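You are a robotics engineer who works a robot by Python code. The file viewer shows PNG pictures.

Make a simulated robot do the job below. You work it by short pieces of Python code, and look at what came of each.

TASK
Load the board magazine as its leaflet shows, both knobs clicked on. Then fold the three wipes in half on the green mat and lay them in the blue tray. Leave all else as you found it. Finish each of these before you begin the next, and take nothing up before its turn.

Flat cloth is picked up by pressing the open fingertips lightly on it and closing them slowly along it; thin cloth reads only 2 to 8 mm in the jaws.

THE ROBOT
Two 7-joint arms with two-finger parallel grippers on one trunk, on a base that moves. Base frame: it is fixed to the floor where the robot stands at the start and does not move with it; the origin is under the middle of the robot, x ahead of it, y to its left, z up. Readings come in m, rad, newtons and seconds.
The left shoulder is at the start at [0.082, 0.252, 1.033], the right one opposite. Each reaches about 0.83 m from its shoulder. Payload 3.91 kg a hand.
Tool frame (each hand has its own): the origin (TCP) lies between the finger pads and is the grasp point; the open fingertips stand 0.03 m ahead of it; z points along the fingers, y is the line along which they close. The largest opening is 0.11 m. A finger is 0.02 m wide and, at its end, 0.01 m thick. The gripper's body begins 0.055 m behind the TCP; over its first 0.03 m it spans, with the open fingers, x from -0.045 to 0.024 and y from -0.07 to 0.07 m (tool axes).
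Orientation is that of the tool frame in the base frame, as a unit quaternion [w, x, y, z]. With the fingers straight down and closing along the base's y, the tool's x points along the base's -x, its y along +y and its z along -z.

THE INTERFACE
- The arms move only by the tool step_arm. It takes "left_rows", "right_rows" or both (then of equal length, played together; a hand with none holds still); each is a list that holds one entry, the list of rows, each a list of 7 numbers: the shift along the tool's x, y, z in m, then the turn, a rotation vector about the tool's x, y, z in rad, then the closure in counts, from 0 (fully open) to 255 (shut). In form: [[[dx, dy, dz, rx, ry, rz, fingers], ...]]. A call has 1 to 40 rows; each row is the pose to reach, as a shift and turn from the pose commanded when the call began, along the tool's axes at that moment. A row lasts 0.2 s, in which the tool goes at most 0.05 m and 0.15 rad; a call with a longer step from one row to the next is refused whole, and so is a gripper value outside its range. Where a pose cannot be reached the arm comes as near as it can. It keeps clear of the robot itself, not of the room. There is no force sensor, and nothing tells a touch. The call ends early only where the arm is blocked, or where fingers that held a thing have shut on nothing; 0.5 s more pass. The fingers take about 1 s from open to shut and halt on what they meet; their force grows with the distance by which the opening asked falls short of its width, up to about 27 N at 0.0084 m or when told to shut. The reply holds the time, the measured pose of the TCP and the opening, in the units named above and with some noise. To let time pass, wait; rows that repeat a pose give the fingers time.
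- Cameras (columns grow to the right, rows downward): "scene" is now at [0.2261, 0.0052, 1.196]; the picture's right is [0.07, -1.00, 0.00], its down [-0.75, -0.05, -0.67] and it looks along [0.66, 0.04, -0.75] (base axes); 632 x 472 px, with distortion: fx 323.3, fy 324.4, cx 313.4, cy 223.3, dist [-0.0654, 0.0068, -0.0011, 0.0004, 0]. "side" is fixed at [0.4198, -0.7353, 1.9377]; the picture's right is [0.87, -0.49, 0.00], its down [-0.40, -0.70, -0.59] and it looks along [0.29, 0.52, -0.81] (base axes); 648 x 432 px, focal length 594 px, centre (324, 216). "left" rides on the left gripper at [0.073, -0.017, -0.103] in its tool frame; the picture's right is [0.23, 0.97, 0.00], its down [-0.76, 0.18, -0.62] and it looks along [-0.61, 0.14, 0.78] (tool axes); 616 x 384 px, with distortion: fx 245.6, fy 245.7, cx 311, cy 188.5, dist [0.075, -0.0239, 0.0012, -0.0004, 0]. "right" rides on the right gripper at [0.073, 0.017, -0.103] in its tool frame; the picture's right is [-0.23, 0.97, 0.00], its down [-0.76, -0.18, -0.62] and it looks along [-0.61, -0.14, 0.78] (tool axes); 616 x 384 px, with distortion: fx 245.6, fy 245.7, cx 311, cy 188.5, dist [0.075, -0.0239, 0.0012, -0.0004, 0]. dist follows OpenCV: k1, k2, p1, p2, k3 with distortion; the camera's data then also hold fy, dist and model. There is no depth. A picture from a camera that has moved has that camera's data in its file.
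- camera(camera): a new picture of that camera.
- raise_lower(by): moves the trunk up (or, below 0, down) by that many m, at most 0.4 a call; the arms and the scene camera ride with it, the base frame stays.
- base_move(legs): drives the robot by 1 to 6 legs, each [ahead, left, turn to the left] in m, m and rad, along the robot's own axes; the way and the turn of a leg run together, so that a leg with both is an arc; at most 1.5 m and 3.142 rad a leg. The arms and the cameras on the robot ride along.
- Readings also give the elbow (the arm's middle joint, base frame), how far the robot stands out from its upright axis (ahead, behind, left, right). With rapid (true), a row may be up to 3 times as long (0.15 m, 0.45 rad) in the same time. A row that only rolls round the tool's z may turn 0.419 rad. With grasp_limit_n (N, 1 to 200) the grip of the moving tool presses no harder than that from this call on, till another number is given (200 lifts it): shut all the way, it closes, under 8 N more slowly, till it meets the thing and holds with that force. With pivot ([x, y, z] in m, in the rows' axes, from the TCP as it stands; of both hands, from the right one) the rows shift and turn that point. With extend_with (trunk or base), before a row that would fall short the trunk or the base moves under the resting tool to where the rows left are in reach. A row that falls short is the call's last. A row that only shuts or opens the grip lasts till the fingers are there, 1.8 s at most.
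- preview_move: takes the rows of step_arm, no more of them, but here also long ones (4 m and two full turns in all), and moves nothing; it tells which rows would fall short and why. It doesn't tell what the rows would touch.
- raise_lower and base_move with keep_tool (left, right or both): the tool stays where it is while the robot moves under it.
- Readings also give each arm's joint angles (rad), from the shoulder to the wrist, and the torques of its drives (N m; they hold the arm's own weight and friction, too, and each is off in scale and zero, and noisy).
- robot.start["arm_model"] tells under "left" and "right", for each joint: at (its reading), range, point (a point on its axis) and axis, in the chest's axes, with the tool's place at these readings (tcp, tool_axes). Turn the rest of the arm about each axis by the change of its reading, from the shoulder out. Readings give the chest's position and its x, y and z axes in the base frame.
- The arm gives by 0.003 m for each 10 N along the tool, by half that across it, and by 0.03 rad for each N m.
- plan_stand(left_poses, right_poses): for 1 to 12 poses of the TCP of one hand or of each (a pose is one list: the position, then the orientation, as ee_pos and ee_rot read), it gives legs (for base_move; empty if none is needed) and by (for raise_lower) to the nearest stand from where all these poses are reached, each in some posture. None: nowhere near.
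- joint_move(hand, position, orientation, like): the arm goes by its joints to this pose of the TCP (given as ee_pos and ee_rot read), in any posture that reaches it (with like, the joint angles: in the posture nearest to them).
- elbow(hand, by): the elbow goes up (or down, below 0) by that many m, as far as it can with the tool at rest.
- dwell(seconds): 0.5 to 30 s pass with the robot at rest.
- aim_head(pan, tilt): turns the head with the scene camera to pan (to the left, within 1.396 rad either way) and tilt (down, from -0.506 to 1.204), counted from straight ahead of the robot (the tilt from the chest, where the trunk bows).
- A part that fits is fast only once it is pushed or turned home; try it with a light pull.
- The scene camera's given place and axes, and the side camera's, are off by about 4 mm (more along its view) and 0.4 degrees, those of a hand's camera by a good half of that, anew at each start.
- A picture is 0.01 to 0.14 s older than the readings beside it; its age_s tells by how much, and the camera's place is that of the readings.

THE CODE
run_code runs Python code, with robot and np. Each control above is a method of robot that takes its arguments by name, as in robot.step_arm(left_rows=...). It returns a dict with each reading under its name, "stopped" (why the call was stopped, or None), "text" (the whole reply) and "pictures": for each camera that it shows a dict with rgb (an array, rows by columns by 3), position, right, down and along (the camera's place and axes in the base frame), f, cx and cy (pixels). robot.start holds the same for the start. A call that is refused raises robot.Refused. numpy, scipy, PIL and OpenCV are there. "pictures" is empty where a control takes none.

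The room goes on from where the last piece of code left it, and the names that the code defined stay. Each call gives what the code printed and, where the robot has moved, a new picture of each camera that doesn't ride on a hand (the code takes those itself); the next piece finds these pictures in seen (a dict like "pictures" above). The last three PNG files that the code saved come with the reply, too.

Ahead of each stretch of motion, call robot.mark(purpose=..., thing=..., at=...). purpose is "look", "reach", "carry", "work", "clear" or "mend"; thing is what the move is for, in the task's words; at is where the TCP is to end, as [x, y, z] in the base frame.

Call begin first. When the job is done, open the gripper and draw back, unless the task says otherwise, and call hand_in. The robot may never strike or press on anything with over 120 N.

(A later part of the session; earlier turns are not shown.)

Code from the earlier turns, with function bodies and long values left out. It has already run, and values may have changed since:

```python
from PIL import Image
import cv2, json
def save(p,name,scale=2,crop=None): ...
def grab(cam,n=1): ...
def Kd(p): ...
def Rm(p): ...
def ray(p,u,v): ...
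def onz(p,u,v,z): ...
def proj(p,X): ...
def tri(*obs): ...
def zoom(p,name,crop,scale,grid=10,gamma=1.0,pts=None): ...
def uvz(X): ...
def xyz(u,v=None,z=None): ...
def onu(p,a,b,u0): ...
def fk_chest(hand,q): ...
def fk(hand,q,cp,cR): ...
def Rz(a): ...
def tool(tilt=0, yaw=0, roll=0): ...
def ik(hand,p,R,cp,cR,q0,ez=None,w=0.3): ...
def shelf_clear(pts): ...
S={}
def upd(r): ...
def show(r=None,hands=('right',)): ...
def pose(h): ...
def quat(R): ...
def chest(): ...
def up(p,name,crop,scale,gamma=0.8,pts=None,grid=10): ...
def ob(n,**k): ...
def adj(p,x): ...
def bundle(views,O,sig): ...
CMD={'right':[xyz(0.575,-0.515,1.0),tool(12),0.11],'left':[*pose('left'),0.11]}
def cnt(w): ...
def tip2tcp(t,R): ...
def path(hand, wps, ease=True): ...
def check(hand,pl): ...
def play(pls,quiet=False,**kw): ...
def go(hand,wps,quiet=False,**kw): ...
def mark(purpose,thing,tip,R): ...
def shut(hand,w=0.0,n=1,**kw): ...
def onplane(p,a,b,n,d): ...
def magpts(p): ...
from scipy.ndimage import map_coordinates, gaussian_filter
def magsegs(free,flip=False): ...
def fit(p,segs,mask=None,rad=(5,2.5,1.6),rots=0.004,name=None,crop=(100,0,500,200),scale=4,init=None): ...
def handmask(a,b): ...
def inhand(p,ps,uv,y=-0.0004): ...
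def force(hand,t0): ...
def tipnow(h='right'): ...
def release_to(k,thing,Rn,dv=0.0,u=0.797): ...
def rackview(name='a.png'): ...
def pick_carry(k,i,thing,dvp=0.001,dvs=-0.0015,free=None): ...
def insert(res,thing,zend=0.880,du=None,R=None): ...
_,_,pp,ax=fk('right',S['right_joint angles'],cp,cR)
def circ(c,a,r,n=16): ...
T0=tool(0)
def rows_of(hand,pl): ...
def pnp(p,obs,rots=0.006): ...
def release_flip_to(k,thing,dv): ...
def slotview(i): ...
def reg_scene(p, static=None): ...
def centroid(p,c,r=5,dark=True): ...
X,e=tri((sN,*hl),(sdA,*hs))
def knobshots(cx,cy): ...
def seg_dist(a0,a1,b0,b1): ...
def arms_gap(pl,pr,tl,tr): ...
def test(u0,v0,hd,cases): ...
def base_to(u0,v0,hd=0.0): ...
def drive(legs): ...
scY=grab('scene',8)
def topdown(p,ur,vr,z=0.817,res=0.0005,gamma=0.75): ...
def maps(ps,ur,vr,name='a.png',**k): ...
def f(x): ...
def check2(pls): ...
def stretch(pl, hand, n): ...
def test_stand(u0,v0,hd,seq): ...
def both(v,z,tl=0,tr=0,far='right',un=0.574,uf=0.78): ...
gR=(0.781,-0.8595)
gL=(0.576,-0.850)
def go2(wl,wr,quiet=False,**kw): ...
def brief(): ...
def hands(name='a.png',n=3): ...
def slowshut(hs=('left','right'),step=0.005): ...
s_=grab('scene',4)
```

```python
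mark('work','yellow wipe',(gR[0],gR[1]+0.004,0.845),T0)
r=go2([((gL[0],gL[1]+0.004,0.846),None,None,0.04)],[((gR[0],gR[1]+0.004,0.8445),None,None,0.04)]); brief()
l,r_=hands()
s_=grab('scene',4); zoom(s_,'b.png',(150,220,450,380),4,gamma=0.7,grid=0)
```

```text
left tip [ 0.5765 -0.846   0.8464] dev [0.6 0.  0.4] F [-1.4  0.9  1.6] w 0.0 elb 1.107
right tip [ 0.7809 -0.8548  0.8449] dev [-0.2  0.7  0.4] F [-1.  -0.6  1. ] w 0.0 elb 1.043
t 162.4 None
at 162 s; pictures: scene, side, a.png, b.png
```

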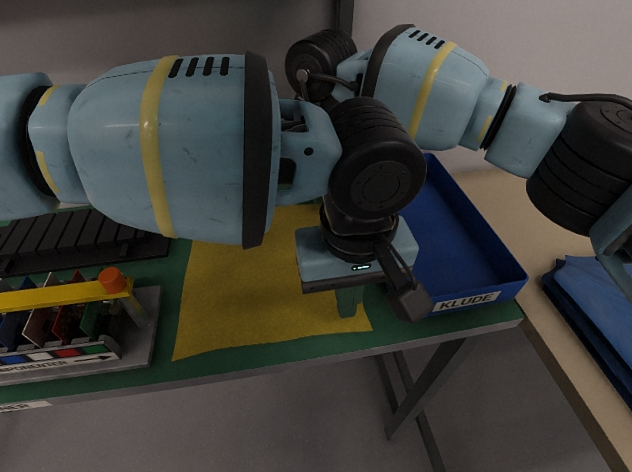

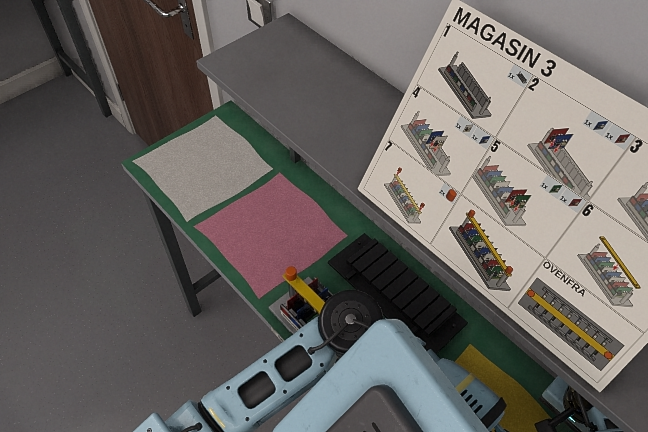

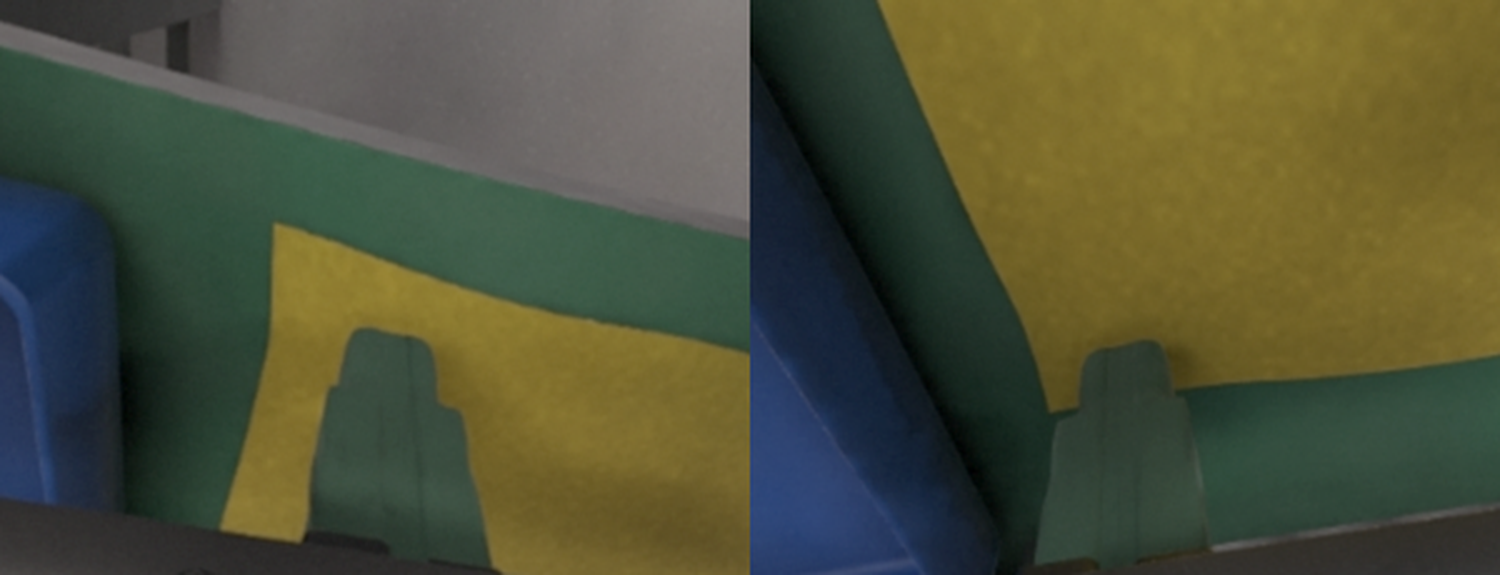

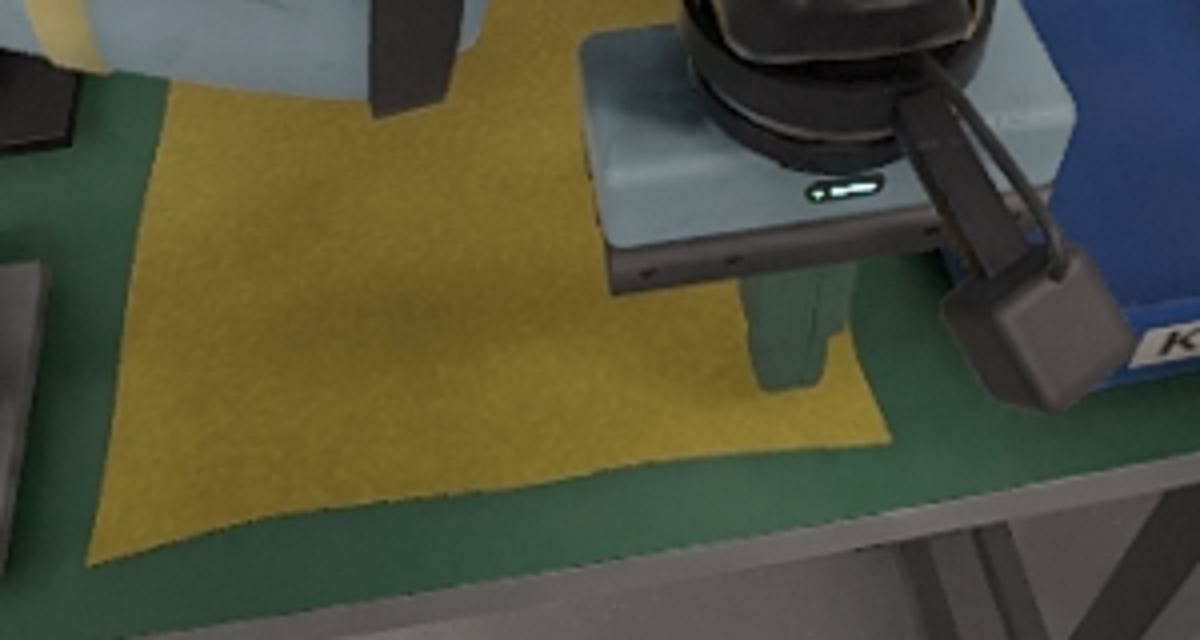

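```python
l=grab('left',8); r_=grab('right',8)
a=topdown(l,(0.53,0.68),(-0.92,-0.70),res=0.0003); b=topdown(r_,(0.68,0.83),(-0.92,-0.70),res=0.0003)
Image.fromarray(np.hstack([a,b[:a.shape[0]]])).save('a.png')
def outline(p,ur,vr,col,z=.8165,res=0.0005):
    a=topdown(p,ur,vr,z=z,res=res,gamma=1).astype(float); return a
import matplotlib; matplotlib.use('Agg'); import matplotlib.pyplot as plt
def edge_profile(p,axis,rng,c0,w=0.015,z=.8165):
    out=[]; img=p['rgb'].astype(float); sc_=img[...,0]-0.0*img[...,1]
    for s in rng:
        t=np.arange(c0-w,c0+w,0.0001); P=[xyz(s,x,z) if axis=='u' else xyz(x,s,z) for x in t]; uv=proj(p,P)
        g=gaussian_filter(map_coordinates(sc_,[uv[:,1],uv[:,0]],order=3,mode='nearest'),5); out.append(t[np.argmax(np.abs(np.gradient(g)))])
    return np.array(out)
fig,ax=plt.subplots(3,1,figsize=(14,9))
rg=np.arange(-0.875,-0.63,0.001); e=edge_profile(scY,'v',rg,0.56); ax[0].plot(rg,e); 
rg=np.arange(0.555,0.80,0.001); ax[1].plot(rg,edge_profile(scY,'u',rg,-0.882)); ax[2].plot(rg,edge_profile(scY,'u',rg,-0.631,0.012))
for x in ax: x.grid()
plt.savefig('b.png',dpi=80)
```

```text
Traceback (most recent call last):
  File "code78", line 4, in <module>
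    Image.fromarray(np.hstack([a,b[:a.shape[0]]])).save('a.png')
                    ~~~~~~~~~^^^^^^^^^^^^^^^^^^^^
ValueError: all the input array dimensions except for the concatenation axis must match exactly, but along dimension 0, the array at index 0 has size 501 and the array at index 1 has size 500
at 162 s; pictures: none, as the robot has not moved
```

```python
Image.fromarray(np.hstack([a[:500],b[:500]])).save('a.png')
def edge_profile(p,axis,rng,c0,w=0.015,z=.8165):
    out=[]; sc_=gaussian_filter(p['rgb'][...,0].astype(float),0.8)
    for s in rng:
        t=np.arange(c0-w,c0+w,0.0001); P=np.array([xyz(s,x,z) if axis=='u' else xyz(x,s,z) for x in t]); uv=proj(p,P)
        g=map_coordinates(sc_,[uv[:,1],uv[:,0]],order=1,mode='nearest'); out.append(t[np.argmin(np.abs(g-(g[:20].mean()+g[-20:].mean())/2))])
    return np.array(out)
im=np.full((900,1400,3),255,np.uint8)
for k,(ax_,rg,c0,w) in enumerate((('v',np.arange(-0.872,-0.63,0.001),0.56,.015),('u',np.arange(0.558,0.802,0.001),-0.882,.015),('u',np.arange(0.56,0.808,0.001),-0.631,.012))):
    e=edge_profile(scY,ax_,rg,c0,w); P=np.c_[(rg-rg[0])*5500+20,150+300*k-(e-e.mean())*20000].astype(np.int32); cv2.polylines(im,[P],False,(0,0,0),1)
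for x in range(20,1400,55): cv2.line(im,(x,0),(x,900),(220,220,255),1)
Image.fromarray(im).save('b.png')
```

```text
at 162 s; pictures: a.png, b.png
```

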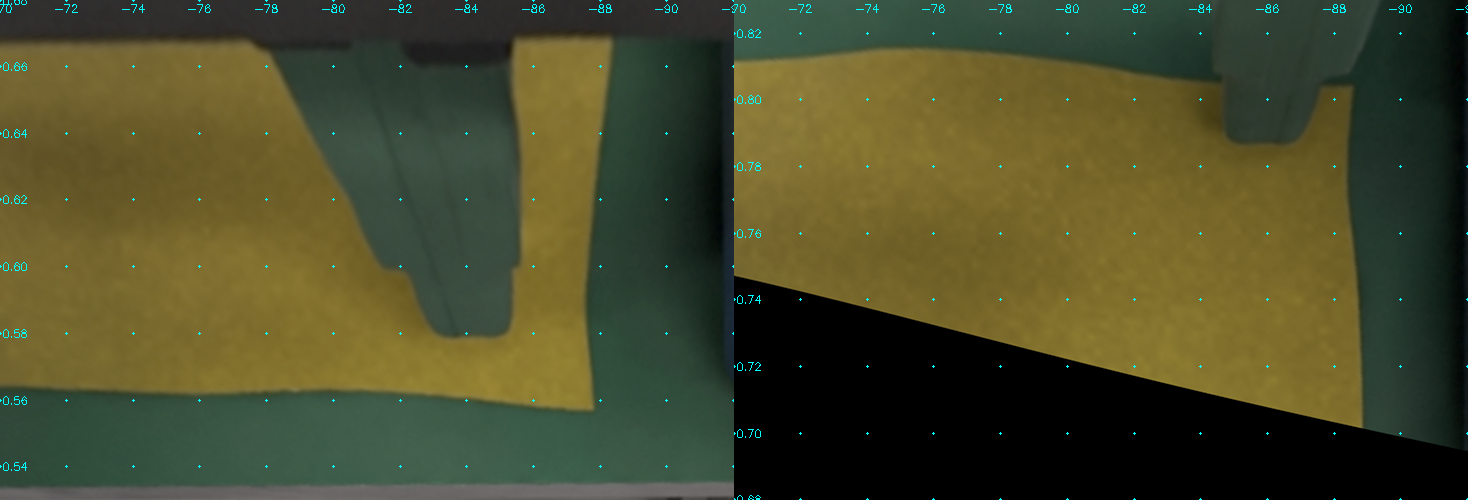

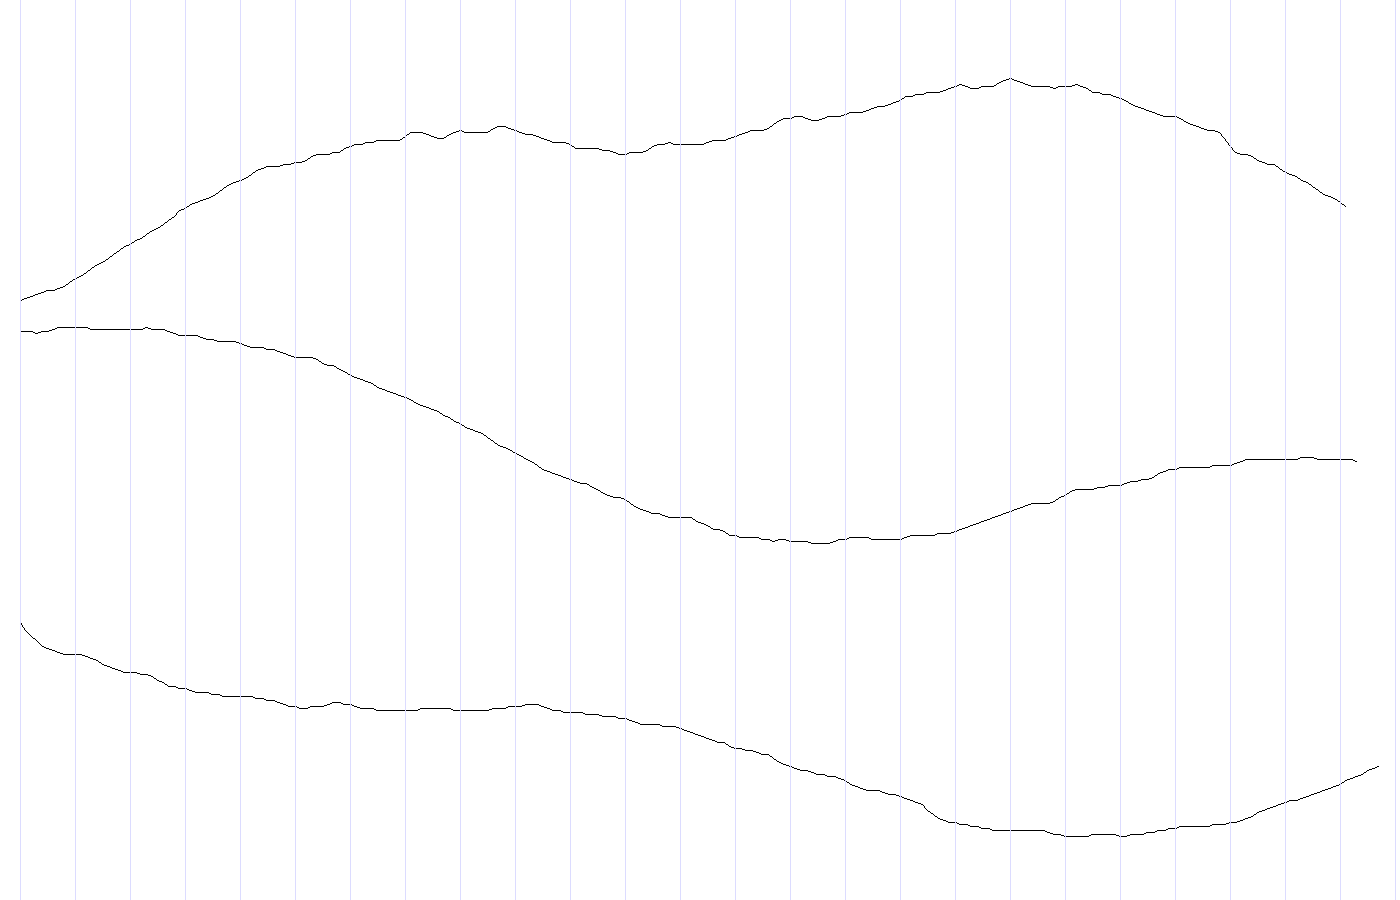

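```python
WO=0.064
gL=(0.583,-0.8765+0.037-0.0012); gR=(0.773,-0.8845+0.037+0.0003)
mark('mend','yellow wipe',(*gR,0.818),T0)
wl=[((*gL,0.836),None,WO,0.05),((*gL,0.826),None,None,0.04),((*gL,0.8198),None,None,0.02)]
wr=[((*gR,0.835),None,WO,0.05),((*gR,0.8245),None,None,0.04),((*gR,0.8178),None,None,0.02)]
if check2({'left':path('left',wl),'right':path('right',wr)}):
    r=go2(wl,wr); brief()
    hands('c.png')
    r=slowshut(step=0.006); brief()
    l,r_=hands()
    s_=grab('scene',4); zoom(s_,'b.png',(150,220,450,380),4,gamma=0.7,grid=0)
```

```text
rows 7 gap 0.02 shelf 0.081 err 0.0 | every row is in reach
left tip [ 0.5834 -0.8404  0.8218] dev [0.5 0.5 2. ] F [-0.6  2.8  6.2] w 0.0637 elb 1.093
right tip [ 0.7732 -0.8465  0.8203] dev [0.1 0.7 2.5] F [-0.6 -1.6  5.7] w 0.0633 elb 1.03
t 163.9 None
left tip [ 0.5832 -0.8399  0.8219] dev [0.1 0.9 2.1] F [0.1 2.4 3.7] w 0.0023 elb 1.093
right tip [ 0.773  -0.846   0.8208] dev [-0.1  1.3  3. ] F [-1.2  0.2  5.8] w 0.0028 elb 1.03
t 172.9 None
at 173 s; pictures: scene, side, c.png, a.png, b.png
```

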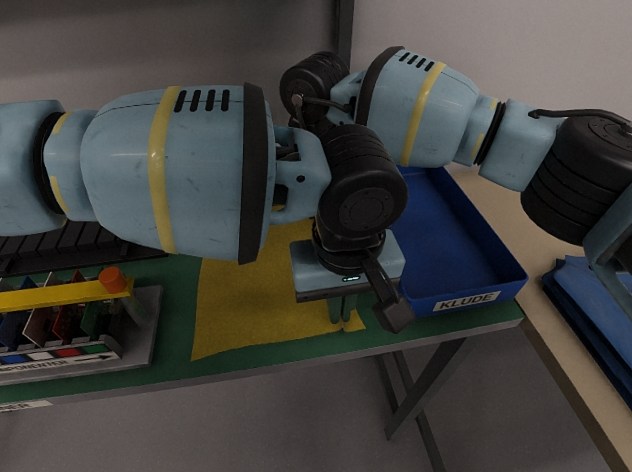

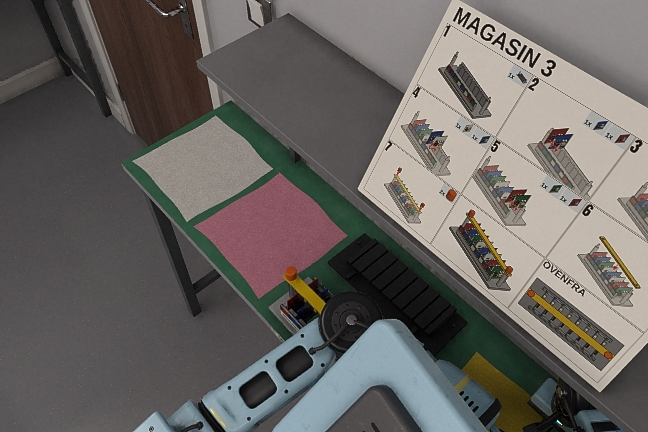

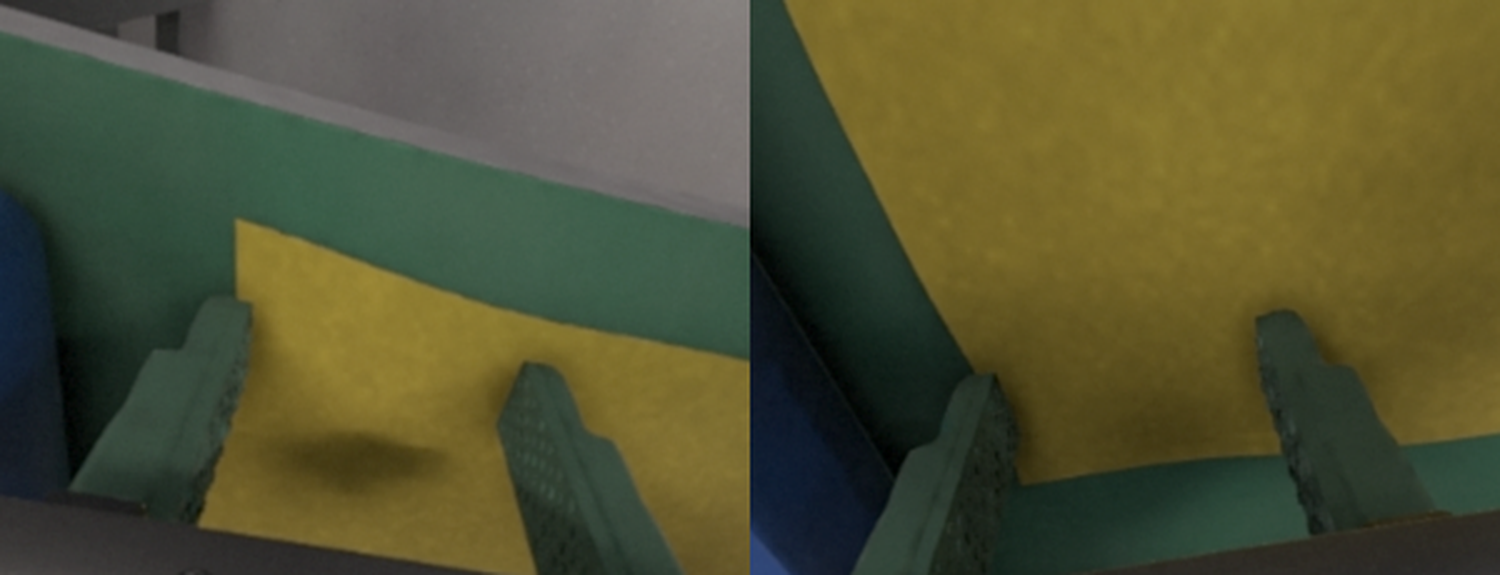

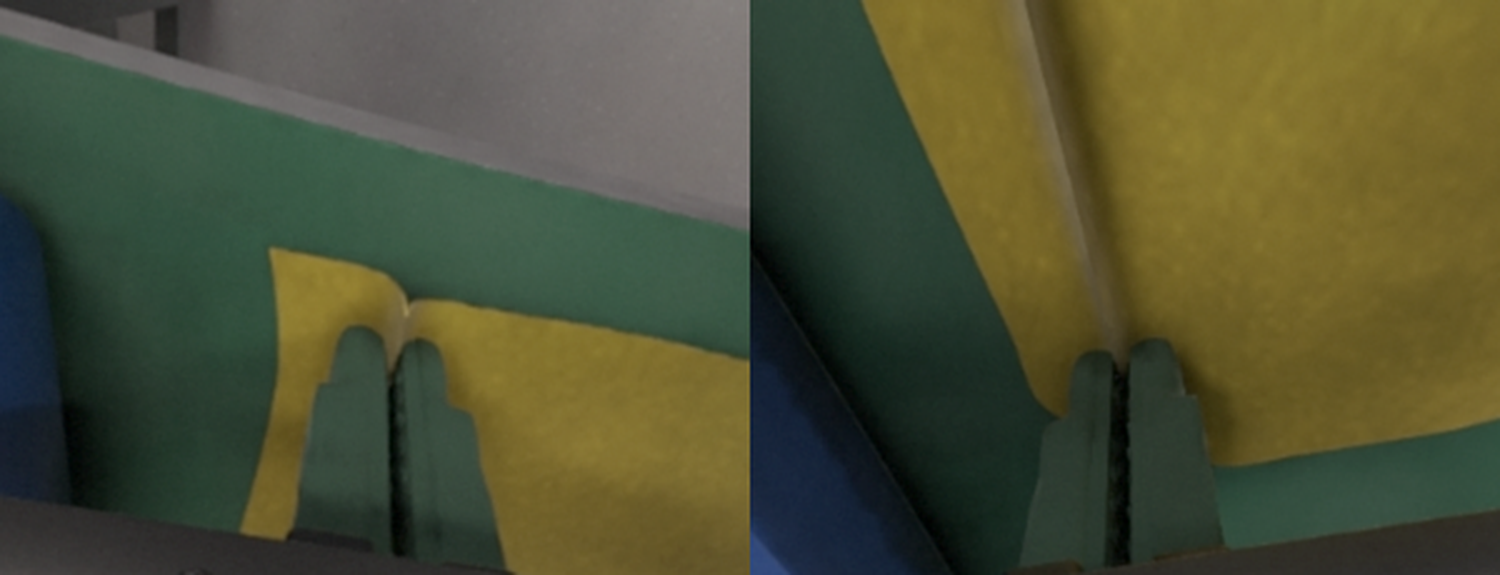

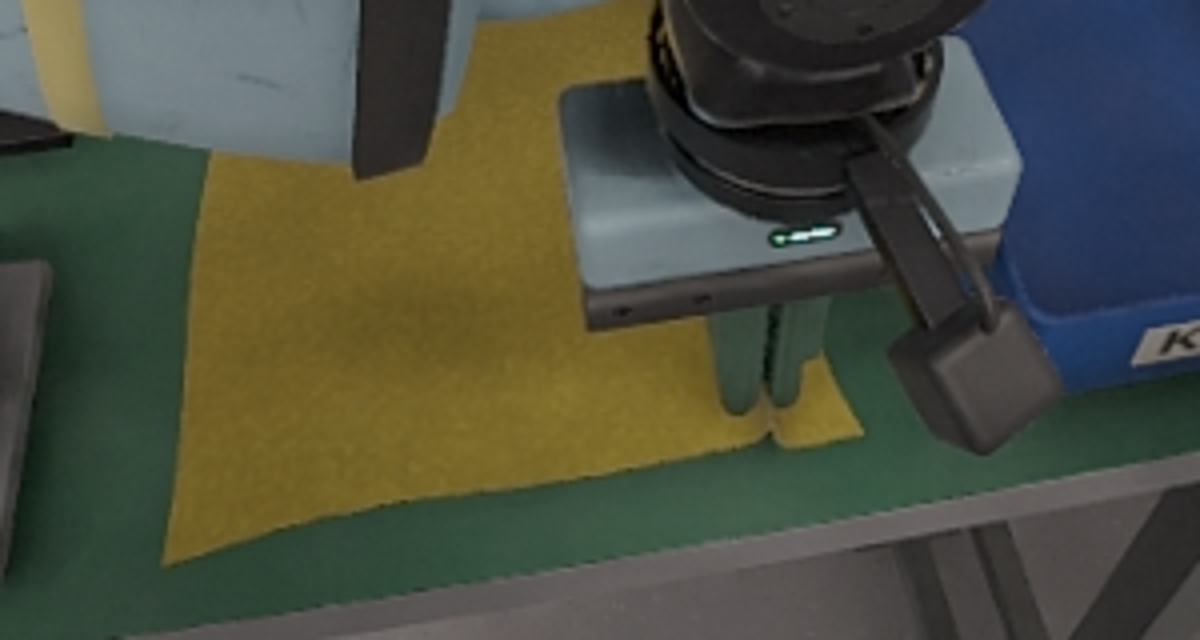

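```python
l=grab('left',8); r_=grab('right',8); s_=grab('scene',6)
a=topdown(l,(0.53,0.68),(-0.92,-0.64),res=0.0004); b=topdown(r_,(0.68,0.83),(-0.92,-0.64),res=0.0004); c=topdown(s_,(0.53,0.68),(-0.92,-0.64),res=0.0004)
Image.fromarray(np.vstack([b[:,:700],a[:,:700],c[:,:700]])).save('a.png')
zoom(l,'b.png',(255,85,375,165),10,gamma=0.6); zoom(s_,'c.png',(315,310,375,345),16,gamma=0.6,grid=5)
```

```text
at 173 s; pictures: a.png, b.png, c.png
```

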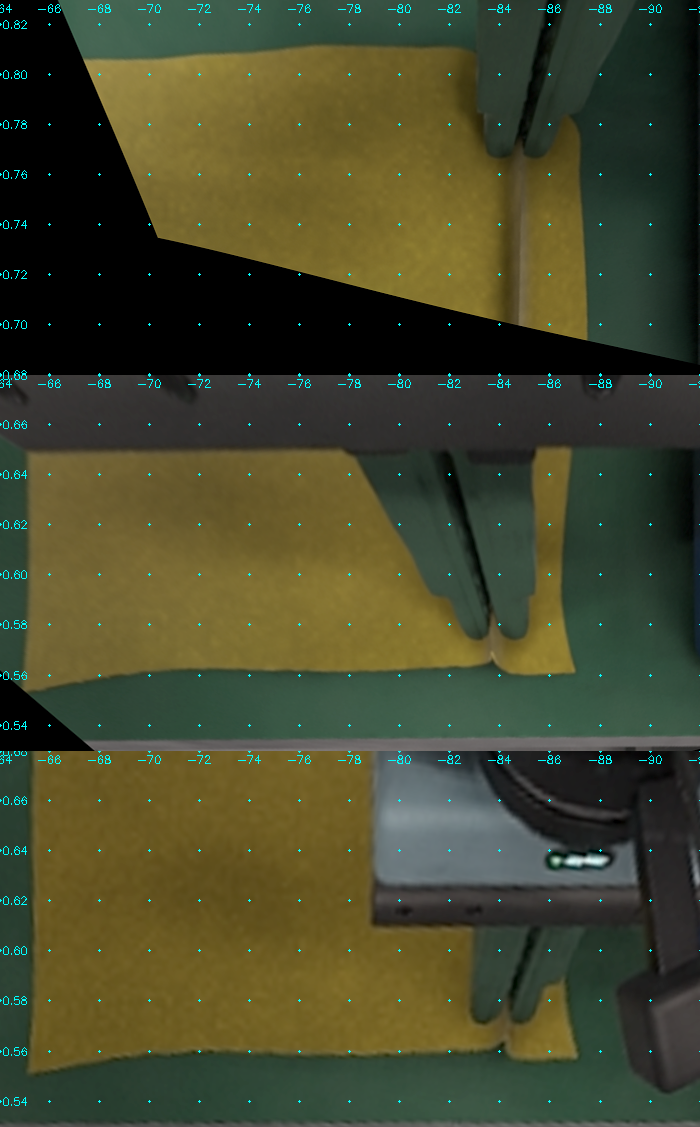

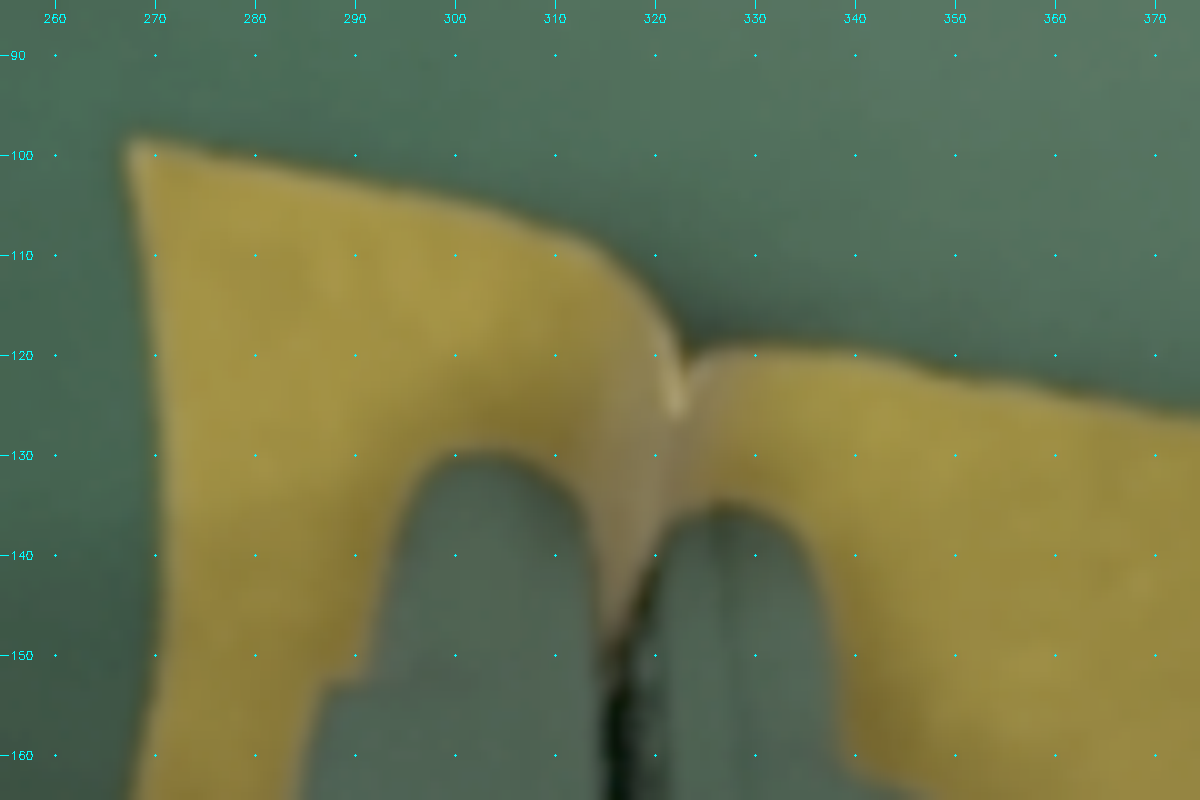

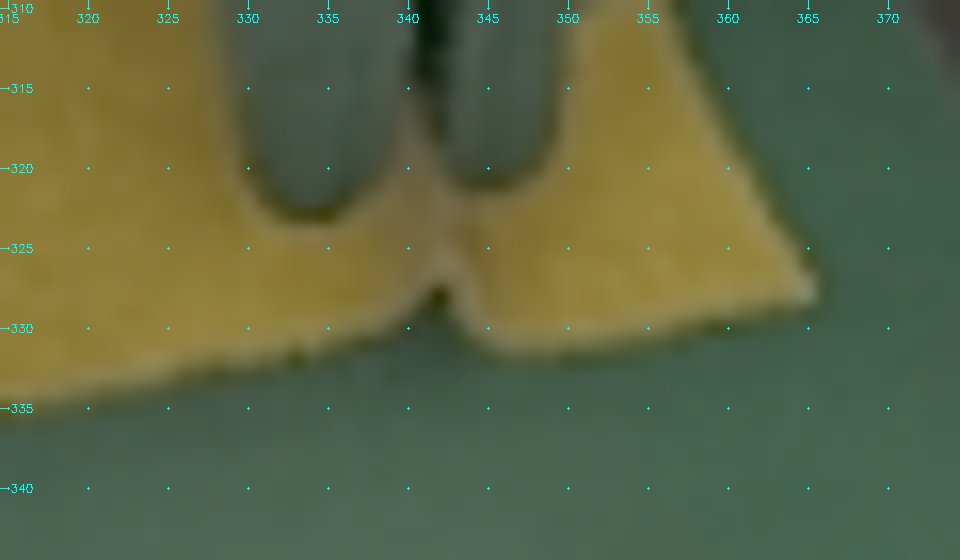

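```python
WO=0.024
hL=(0.562,-0.776); hR=(0.807,-0.782)
mark('mend','yellow wipe',(*hR,0.84),T0)
wl=[((*gL,0.8235),None,0.012,0.03),((*gL,0.832),None,WO,0.05),((*hL,0.842),None,None,0.1)]
wr=[((*gR,0.822),None,0.012,0.03),((*gR,0.831),None,WO,0.05),((*hR,0.841),None,None,0.1)]
if check2({'left':path('left',wl),'right':path('right',wr)}):
    r=go2(wl,wr); brief()
    l=grab('left',6); r_=grab('right',6); s_=grab('scene',6)
    a=topdown(l,(0.53,0.68),(-0.93,-0.63),res=0.0004); b=topdown(r_,(0.70,0.85),(-0.93,-0.63),res=0.0004); c=topdown(s_,(0.53,0.68),(-0.93,-0.63),res=0.0004)
    Image.fromarray(np.vstack([b[:,:750],a[:,:750],c[:,:750]])).save('a.png')
```

```text
rows 6 gap 0.02 shelf 0.086 err 0.0 | every row is in reach
left tip [ 0.5621 -0.7756  0.8425] dev [0.2 0.4 0.5] F [-0.5  2.4  3.1] w 0.0244 elb 1.113
right tip [ 0.8067 -0.7813  0.8414] dev [-0.4  0.7  0.4] F [-0.1  1.   0.8] w 0.0246 elb 1.044
t 174.6 None
at 175 s; pictures: scene, side, a.png
```

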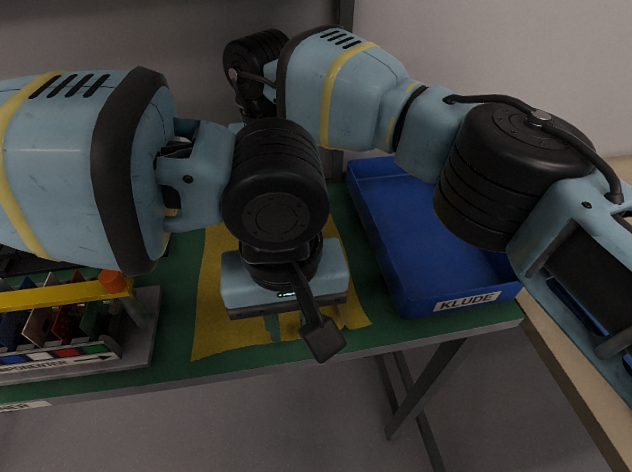

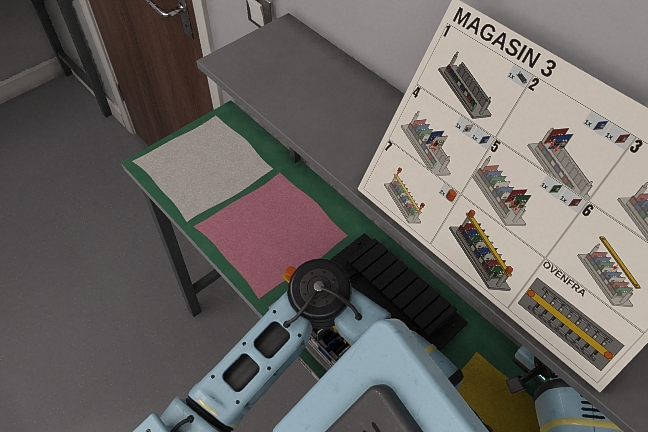

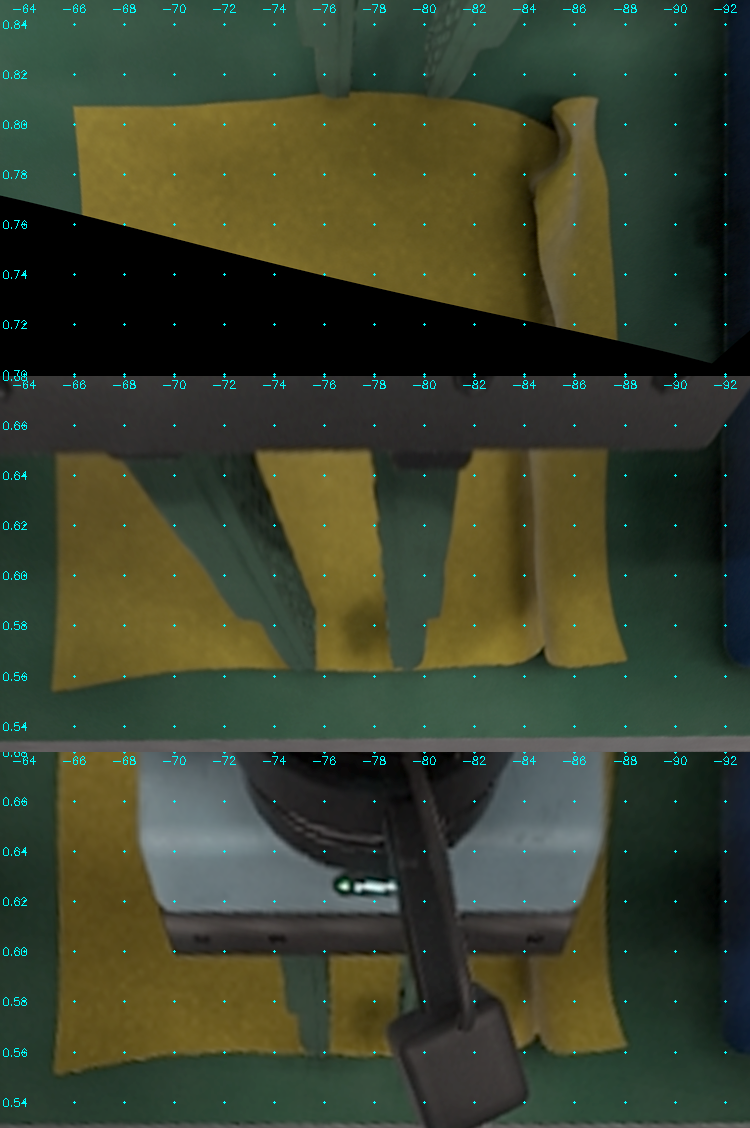

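```python
hL=(0.563,-0.7775); hR=(0.808,-0.785)
mark('reach','yellow wipe',(*hR,0.818),T0)
wl=[((*hL,0.827),None,None,0.05),((*hL,0.8200),None,None,0.02)]
wr=[((*hR,0.8255),None,None,0.05),((*hR,0.8180),None,None,0.02)]
r=go2(wl,wr); brief()
def pinch(hs=('left','right')):
    pls={}
    for h in hs:
        p,R,w=CMD[h]; ws=list(np.arange(w-0.008,0.005,-0.008))+[0]; pls[h]=[(p,R,float(x)) for x in ws]
    return play(pls,quiet=True)
r=pinch(); brief()
l,r_=hands()
```

```text
left tip [ 0.5635 -0.7772  0.822 ] dev [0.6 0.3 2. ] F [-0.   2.7  6.7] w 0.0244 elb 1.101
right tip [ 0.8079 -0.7847  0.8207] dev [-0.3  0.3  2.7] F [-0.2  0.4  5. ] w 0.0246 elb 1.033
t 175.5 None
left tip [ 0.5634 -0.7775  0.8219] dev [0.4 0.  1.9] F [-0.6  3.5  6.6] w 0.0 elb 1.1
right tip [ 0.8075 -0.7845  0.8206] dev [-0.6  0.4  2.6] F [0.3 0.8 3.9] w 0.0 elb 1.033
t 181.5 None
at 182 s; pictures: scene, side, a.png
```

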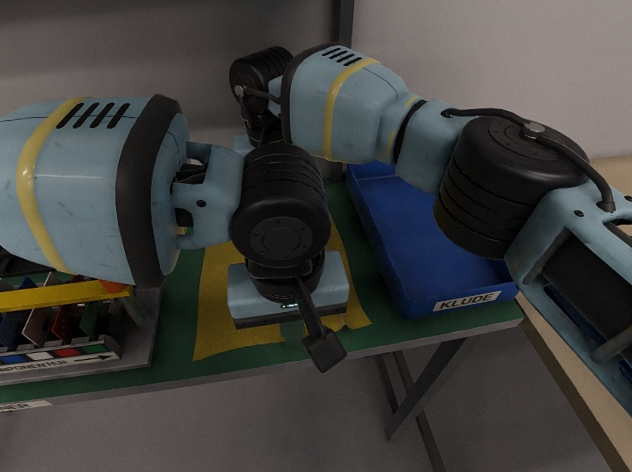

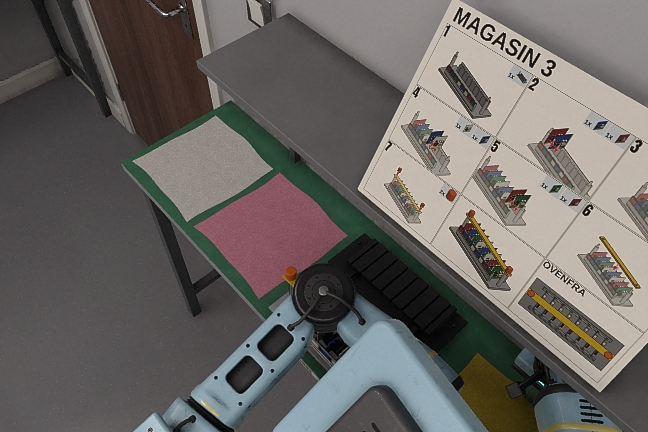

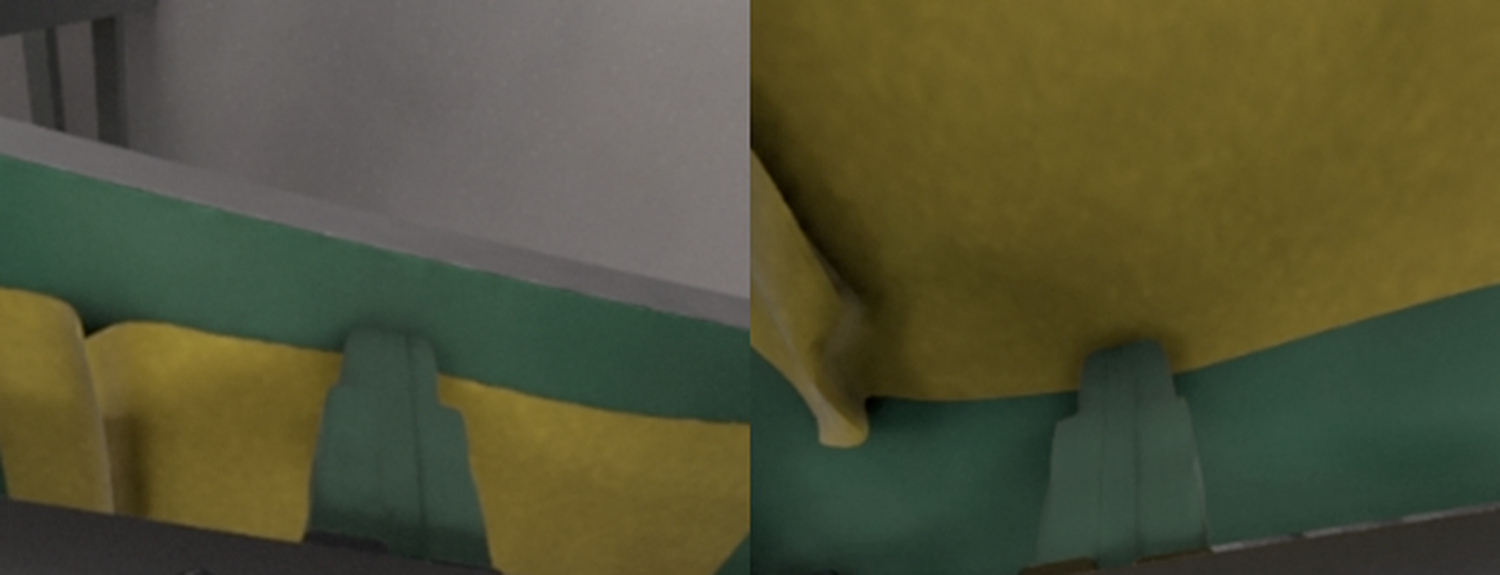

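```python
mark('mend','yellow wipe',(*hR,0.833),T0)
r=go2([((*hL,0.835),None,None,0.05)],[((*hR,0.8335),None,None,0.05)]); brief()
l,r_=hands('b.png',5); s_=grab('scene',5)
a=topdown(l,(0.53,0.68),(-0.93,-0.63),res=0.0004); b=topdown(r_,(0.70,0.85),(-0.93,-0.63),res=0.0004); c=topdown(s_,(0.53,0.68),(-0.93,-0.63),res=0.0004)
Image.fromarray(np.vstack([b[:,:750],a[:,:750],c[:,:750]])).save('a.png')
```

```text
left tip [ 0.5635 -0.7771  0.8348] dev [ 0.6  0.4 -0.2] F [ 0.4  0.4 -0.9] w 0.0 elb 1.106
right tip [ 0.8078 -0.7847  0.8339] dev [-0.2  0.3  0.4] F [ 0.4  0.6 -0.6] w 0.0 elb 1.04
t 182.3 None
at 182 s; pictures: scene, side, b.png, a.png
```

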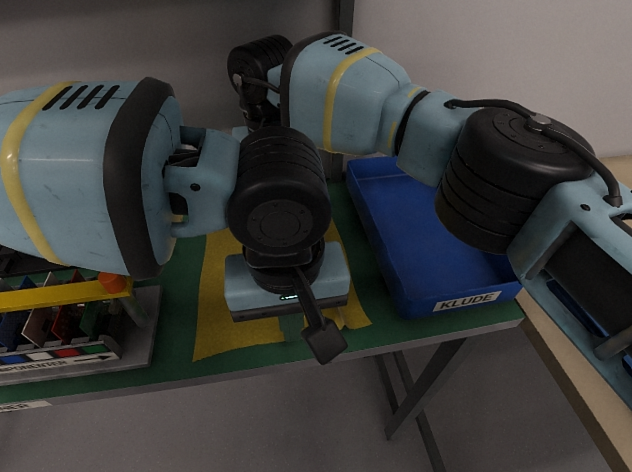

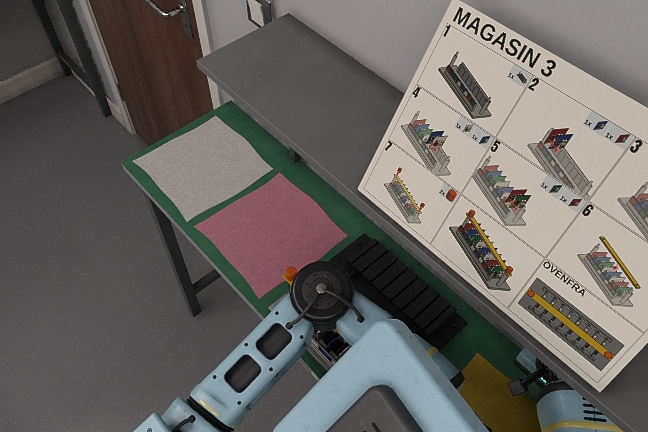

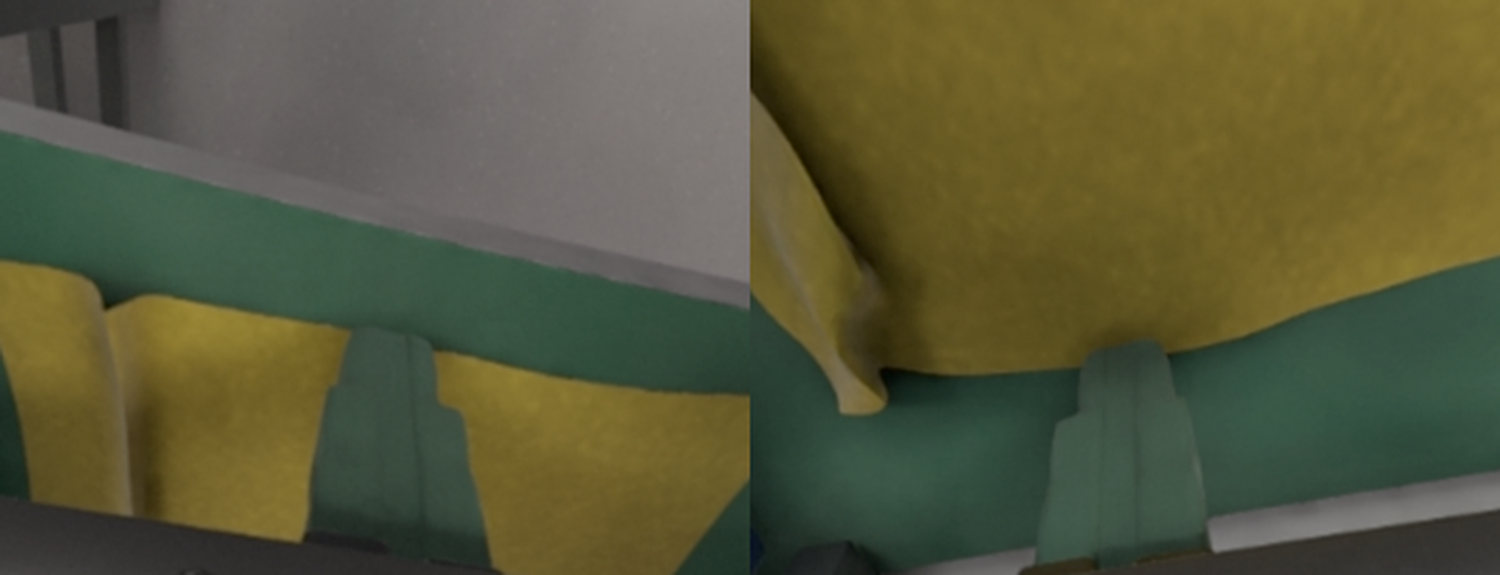

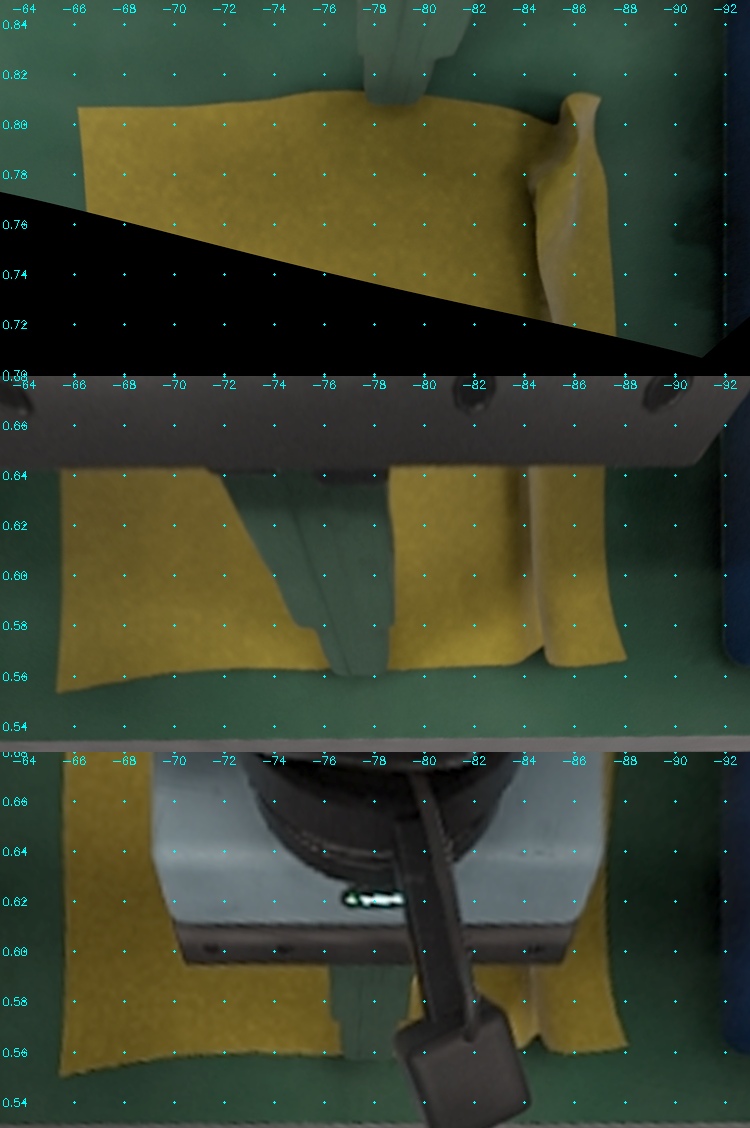

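```python
WO=0.064
hL=(0.588,-0.7795-0.004-0.0012); hR=(0.781,-0.7865-0.004+0.0003)
mark('mend','yellow wipe',(*hR,0.818),T0)
wl=[((*hL,0.833),None,WO,0.06),((*hL,0.826),None,None,0.04),((*hL,0.8198),None,None,0.02)]
wr=[((*hR,0.832),None,WO,0.06),((*hR,0.8245),None,None,0.04),((*hR,0.8180),None,None,0.02)]
if check2({'left':path('left',wl),'right':path('right',wr)}):
    r=go2(wl,wr); brief()
    r=slowshut(step=0.006); brief()
    l,r_=hands('b.png',5); s_=grab('scene',5)
    a=topdown(l,(0.53,0.68),(-0.93,-0.63),res=0.0004); b=topdown(r_,(0.70,0.85),(-0.93,-0.63),res=0.0004); c=topdown(s_,(0.53,0.68),(-0.93,-0.63),res=0.0004)
    Image.fromarray(np.vstack([b[:,:750],a[:,:750],c[:,:750]])).save('a.png')
```

```text
rows 6 gap 0.02 shelf 0.081 err 0.0 | every row is in reach
left tip [ 0.5882 -0.7844  0.8216] dev [0.2 0.4 1.8] F [0.4 2.4 4.8] w 0.0639 elb 1.098
right tip [ 0.7807 -0.79    0.8201] dev [-0.4  0.3  2.1] F [-1.3 -0.4  4.9] w 0.0635 elb 1.034
t 184.1 None
left tip [ 0.5882 -0.786   0.8217] dev [ 0.2 -1.1  1.9] F [ 0.1 -0.   5.1] w 0.003 elb 1.097
right tip [ 0.7807 -0.7913  0.8204] dev [-0.3 -1.   2.4] F [-0.8 -2.1  4.4] w 0.0023 elb 1.034
t 193.1 None
at 193 s; pictures: scene, side, b.png, a.png
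```

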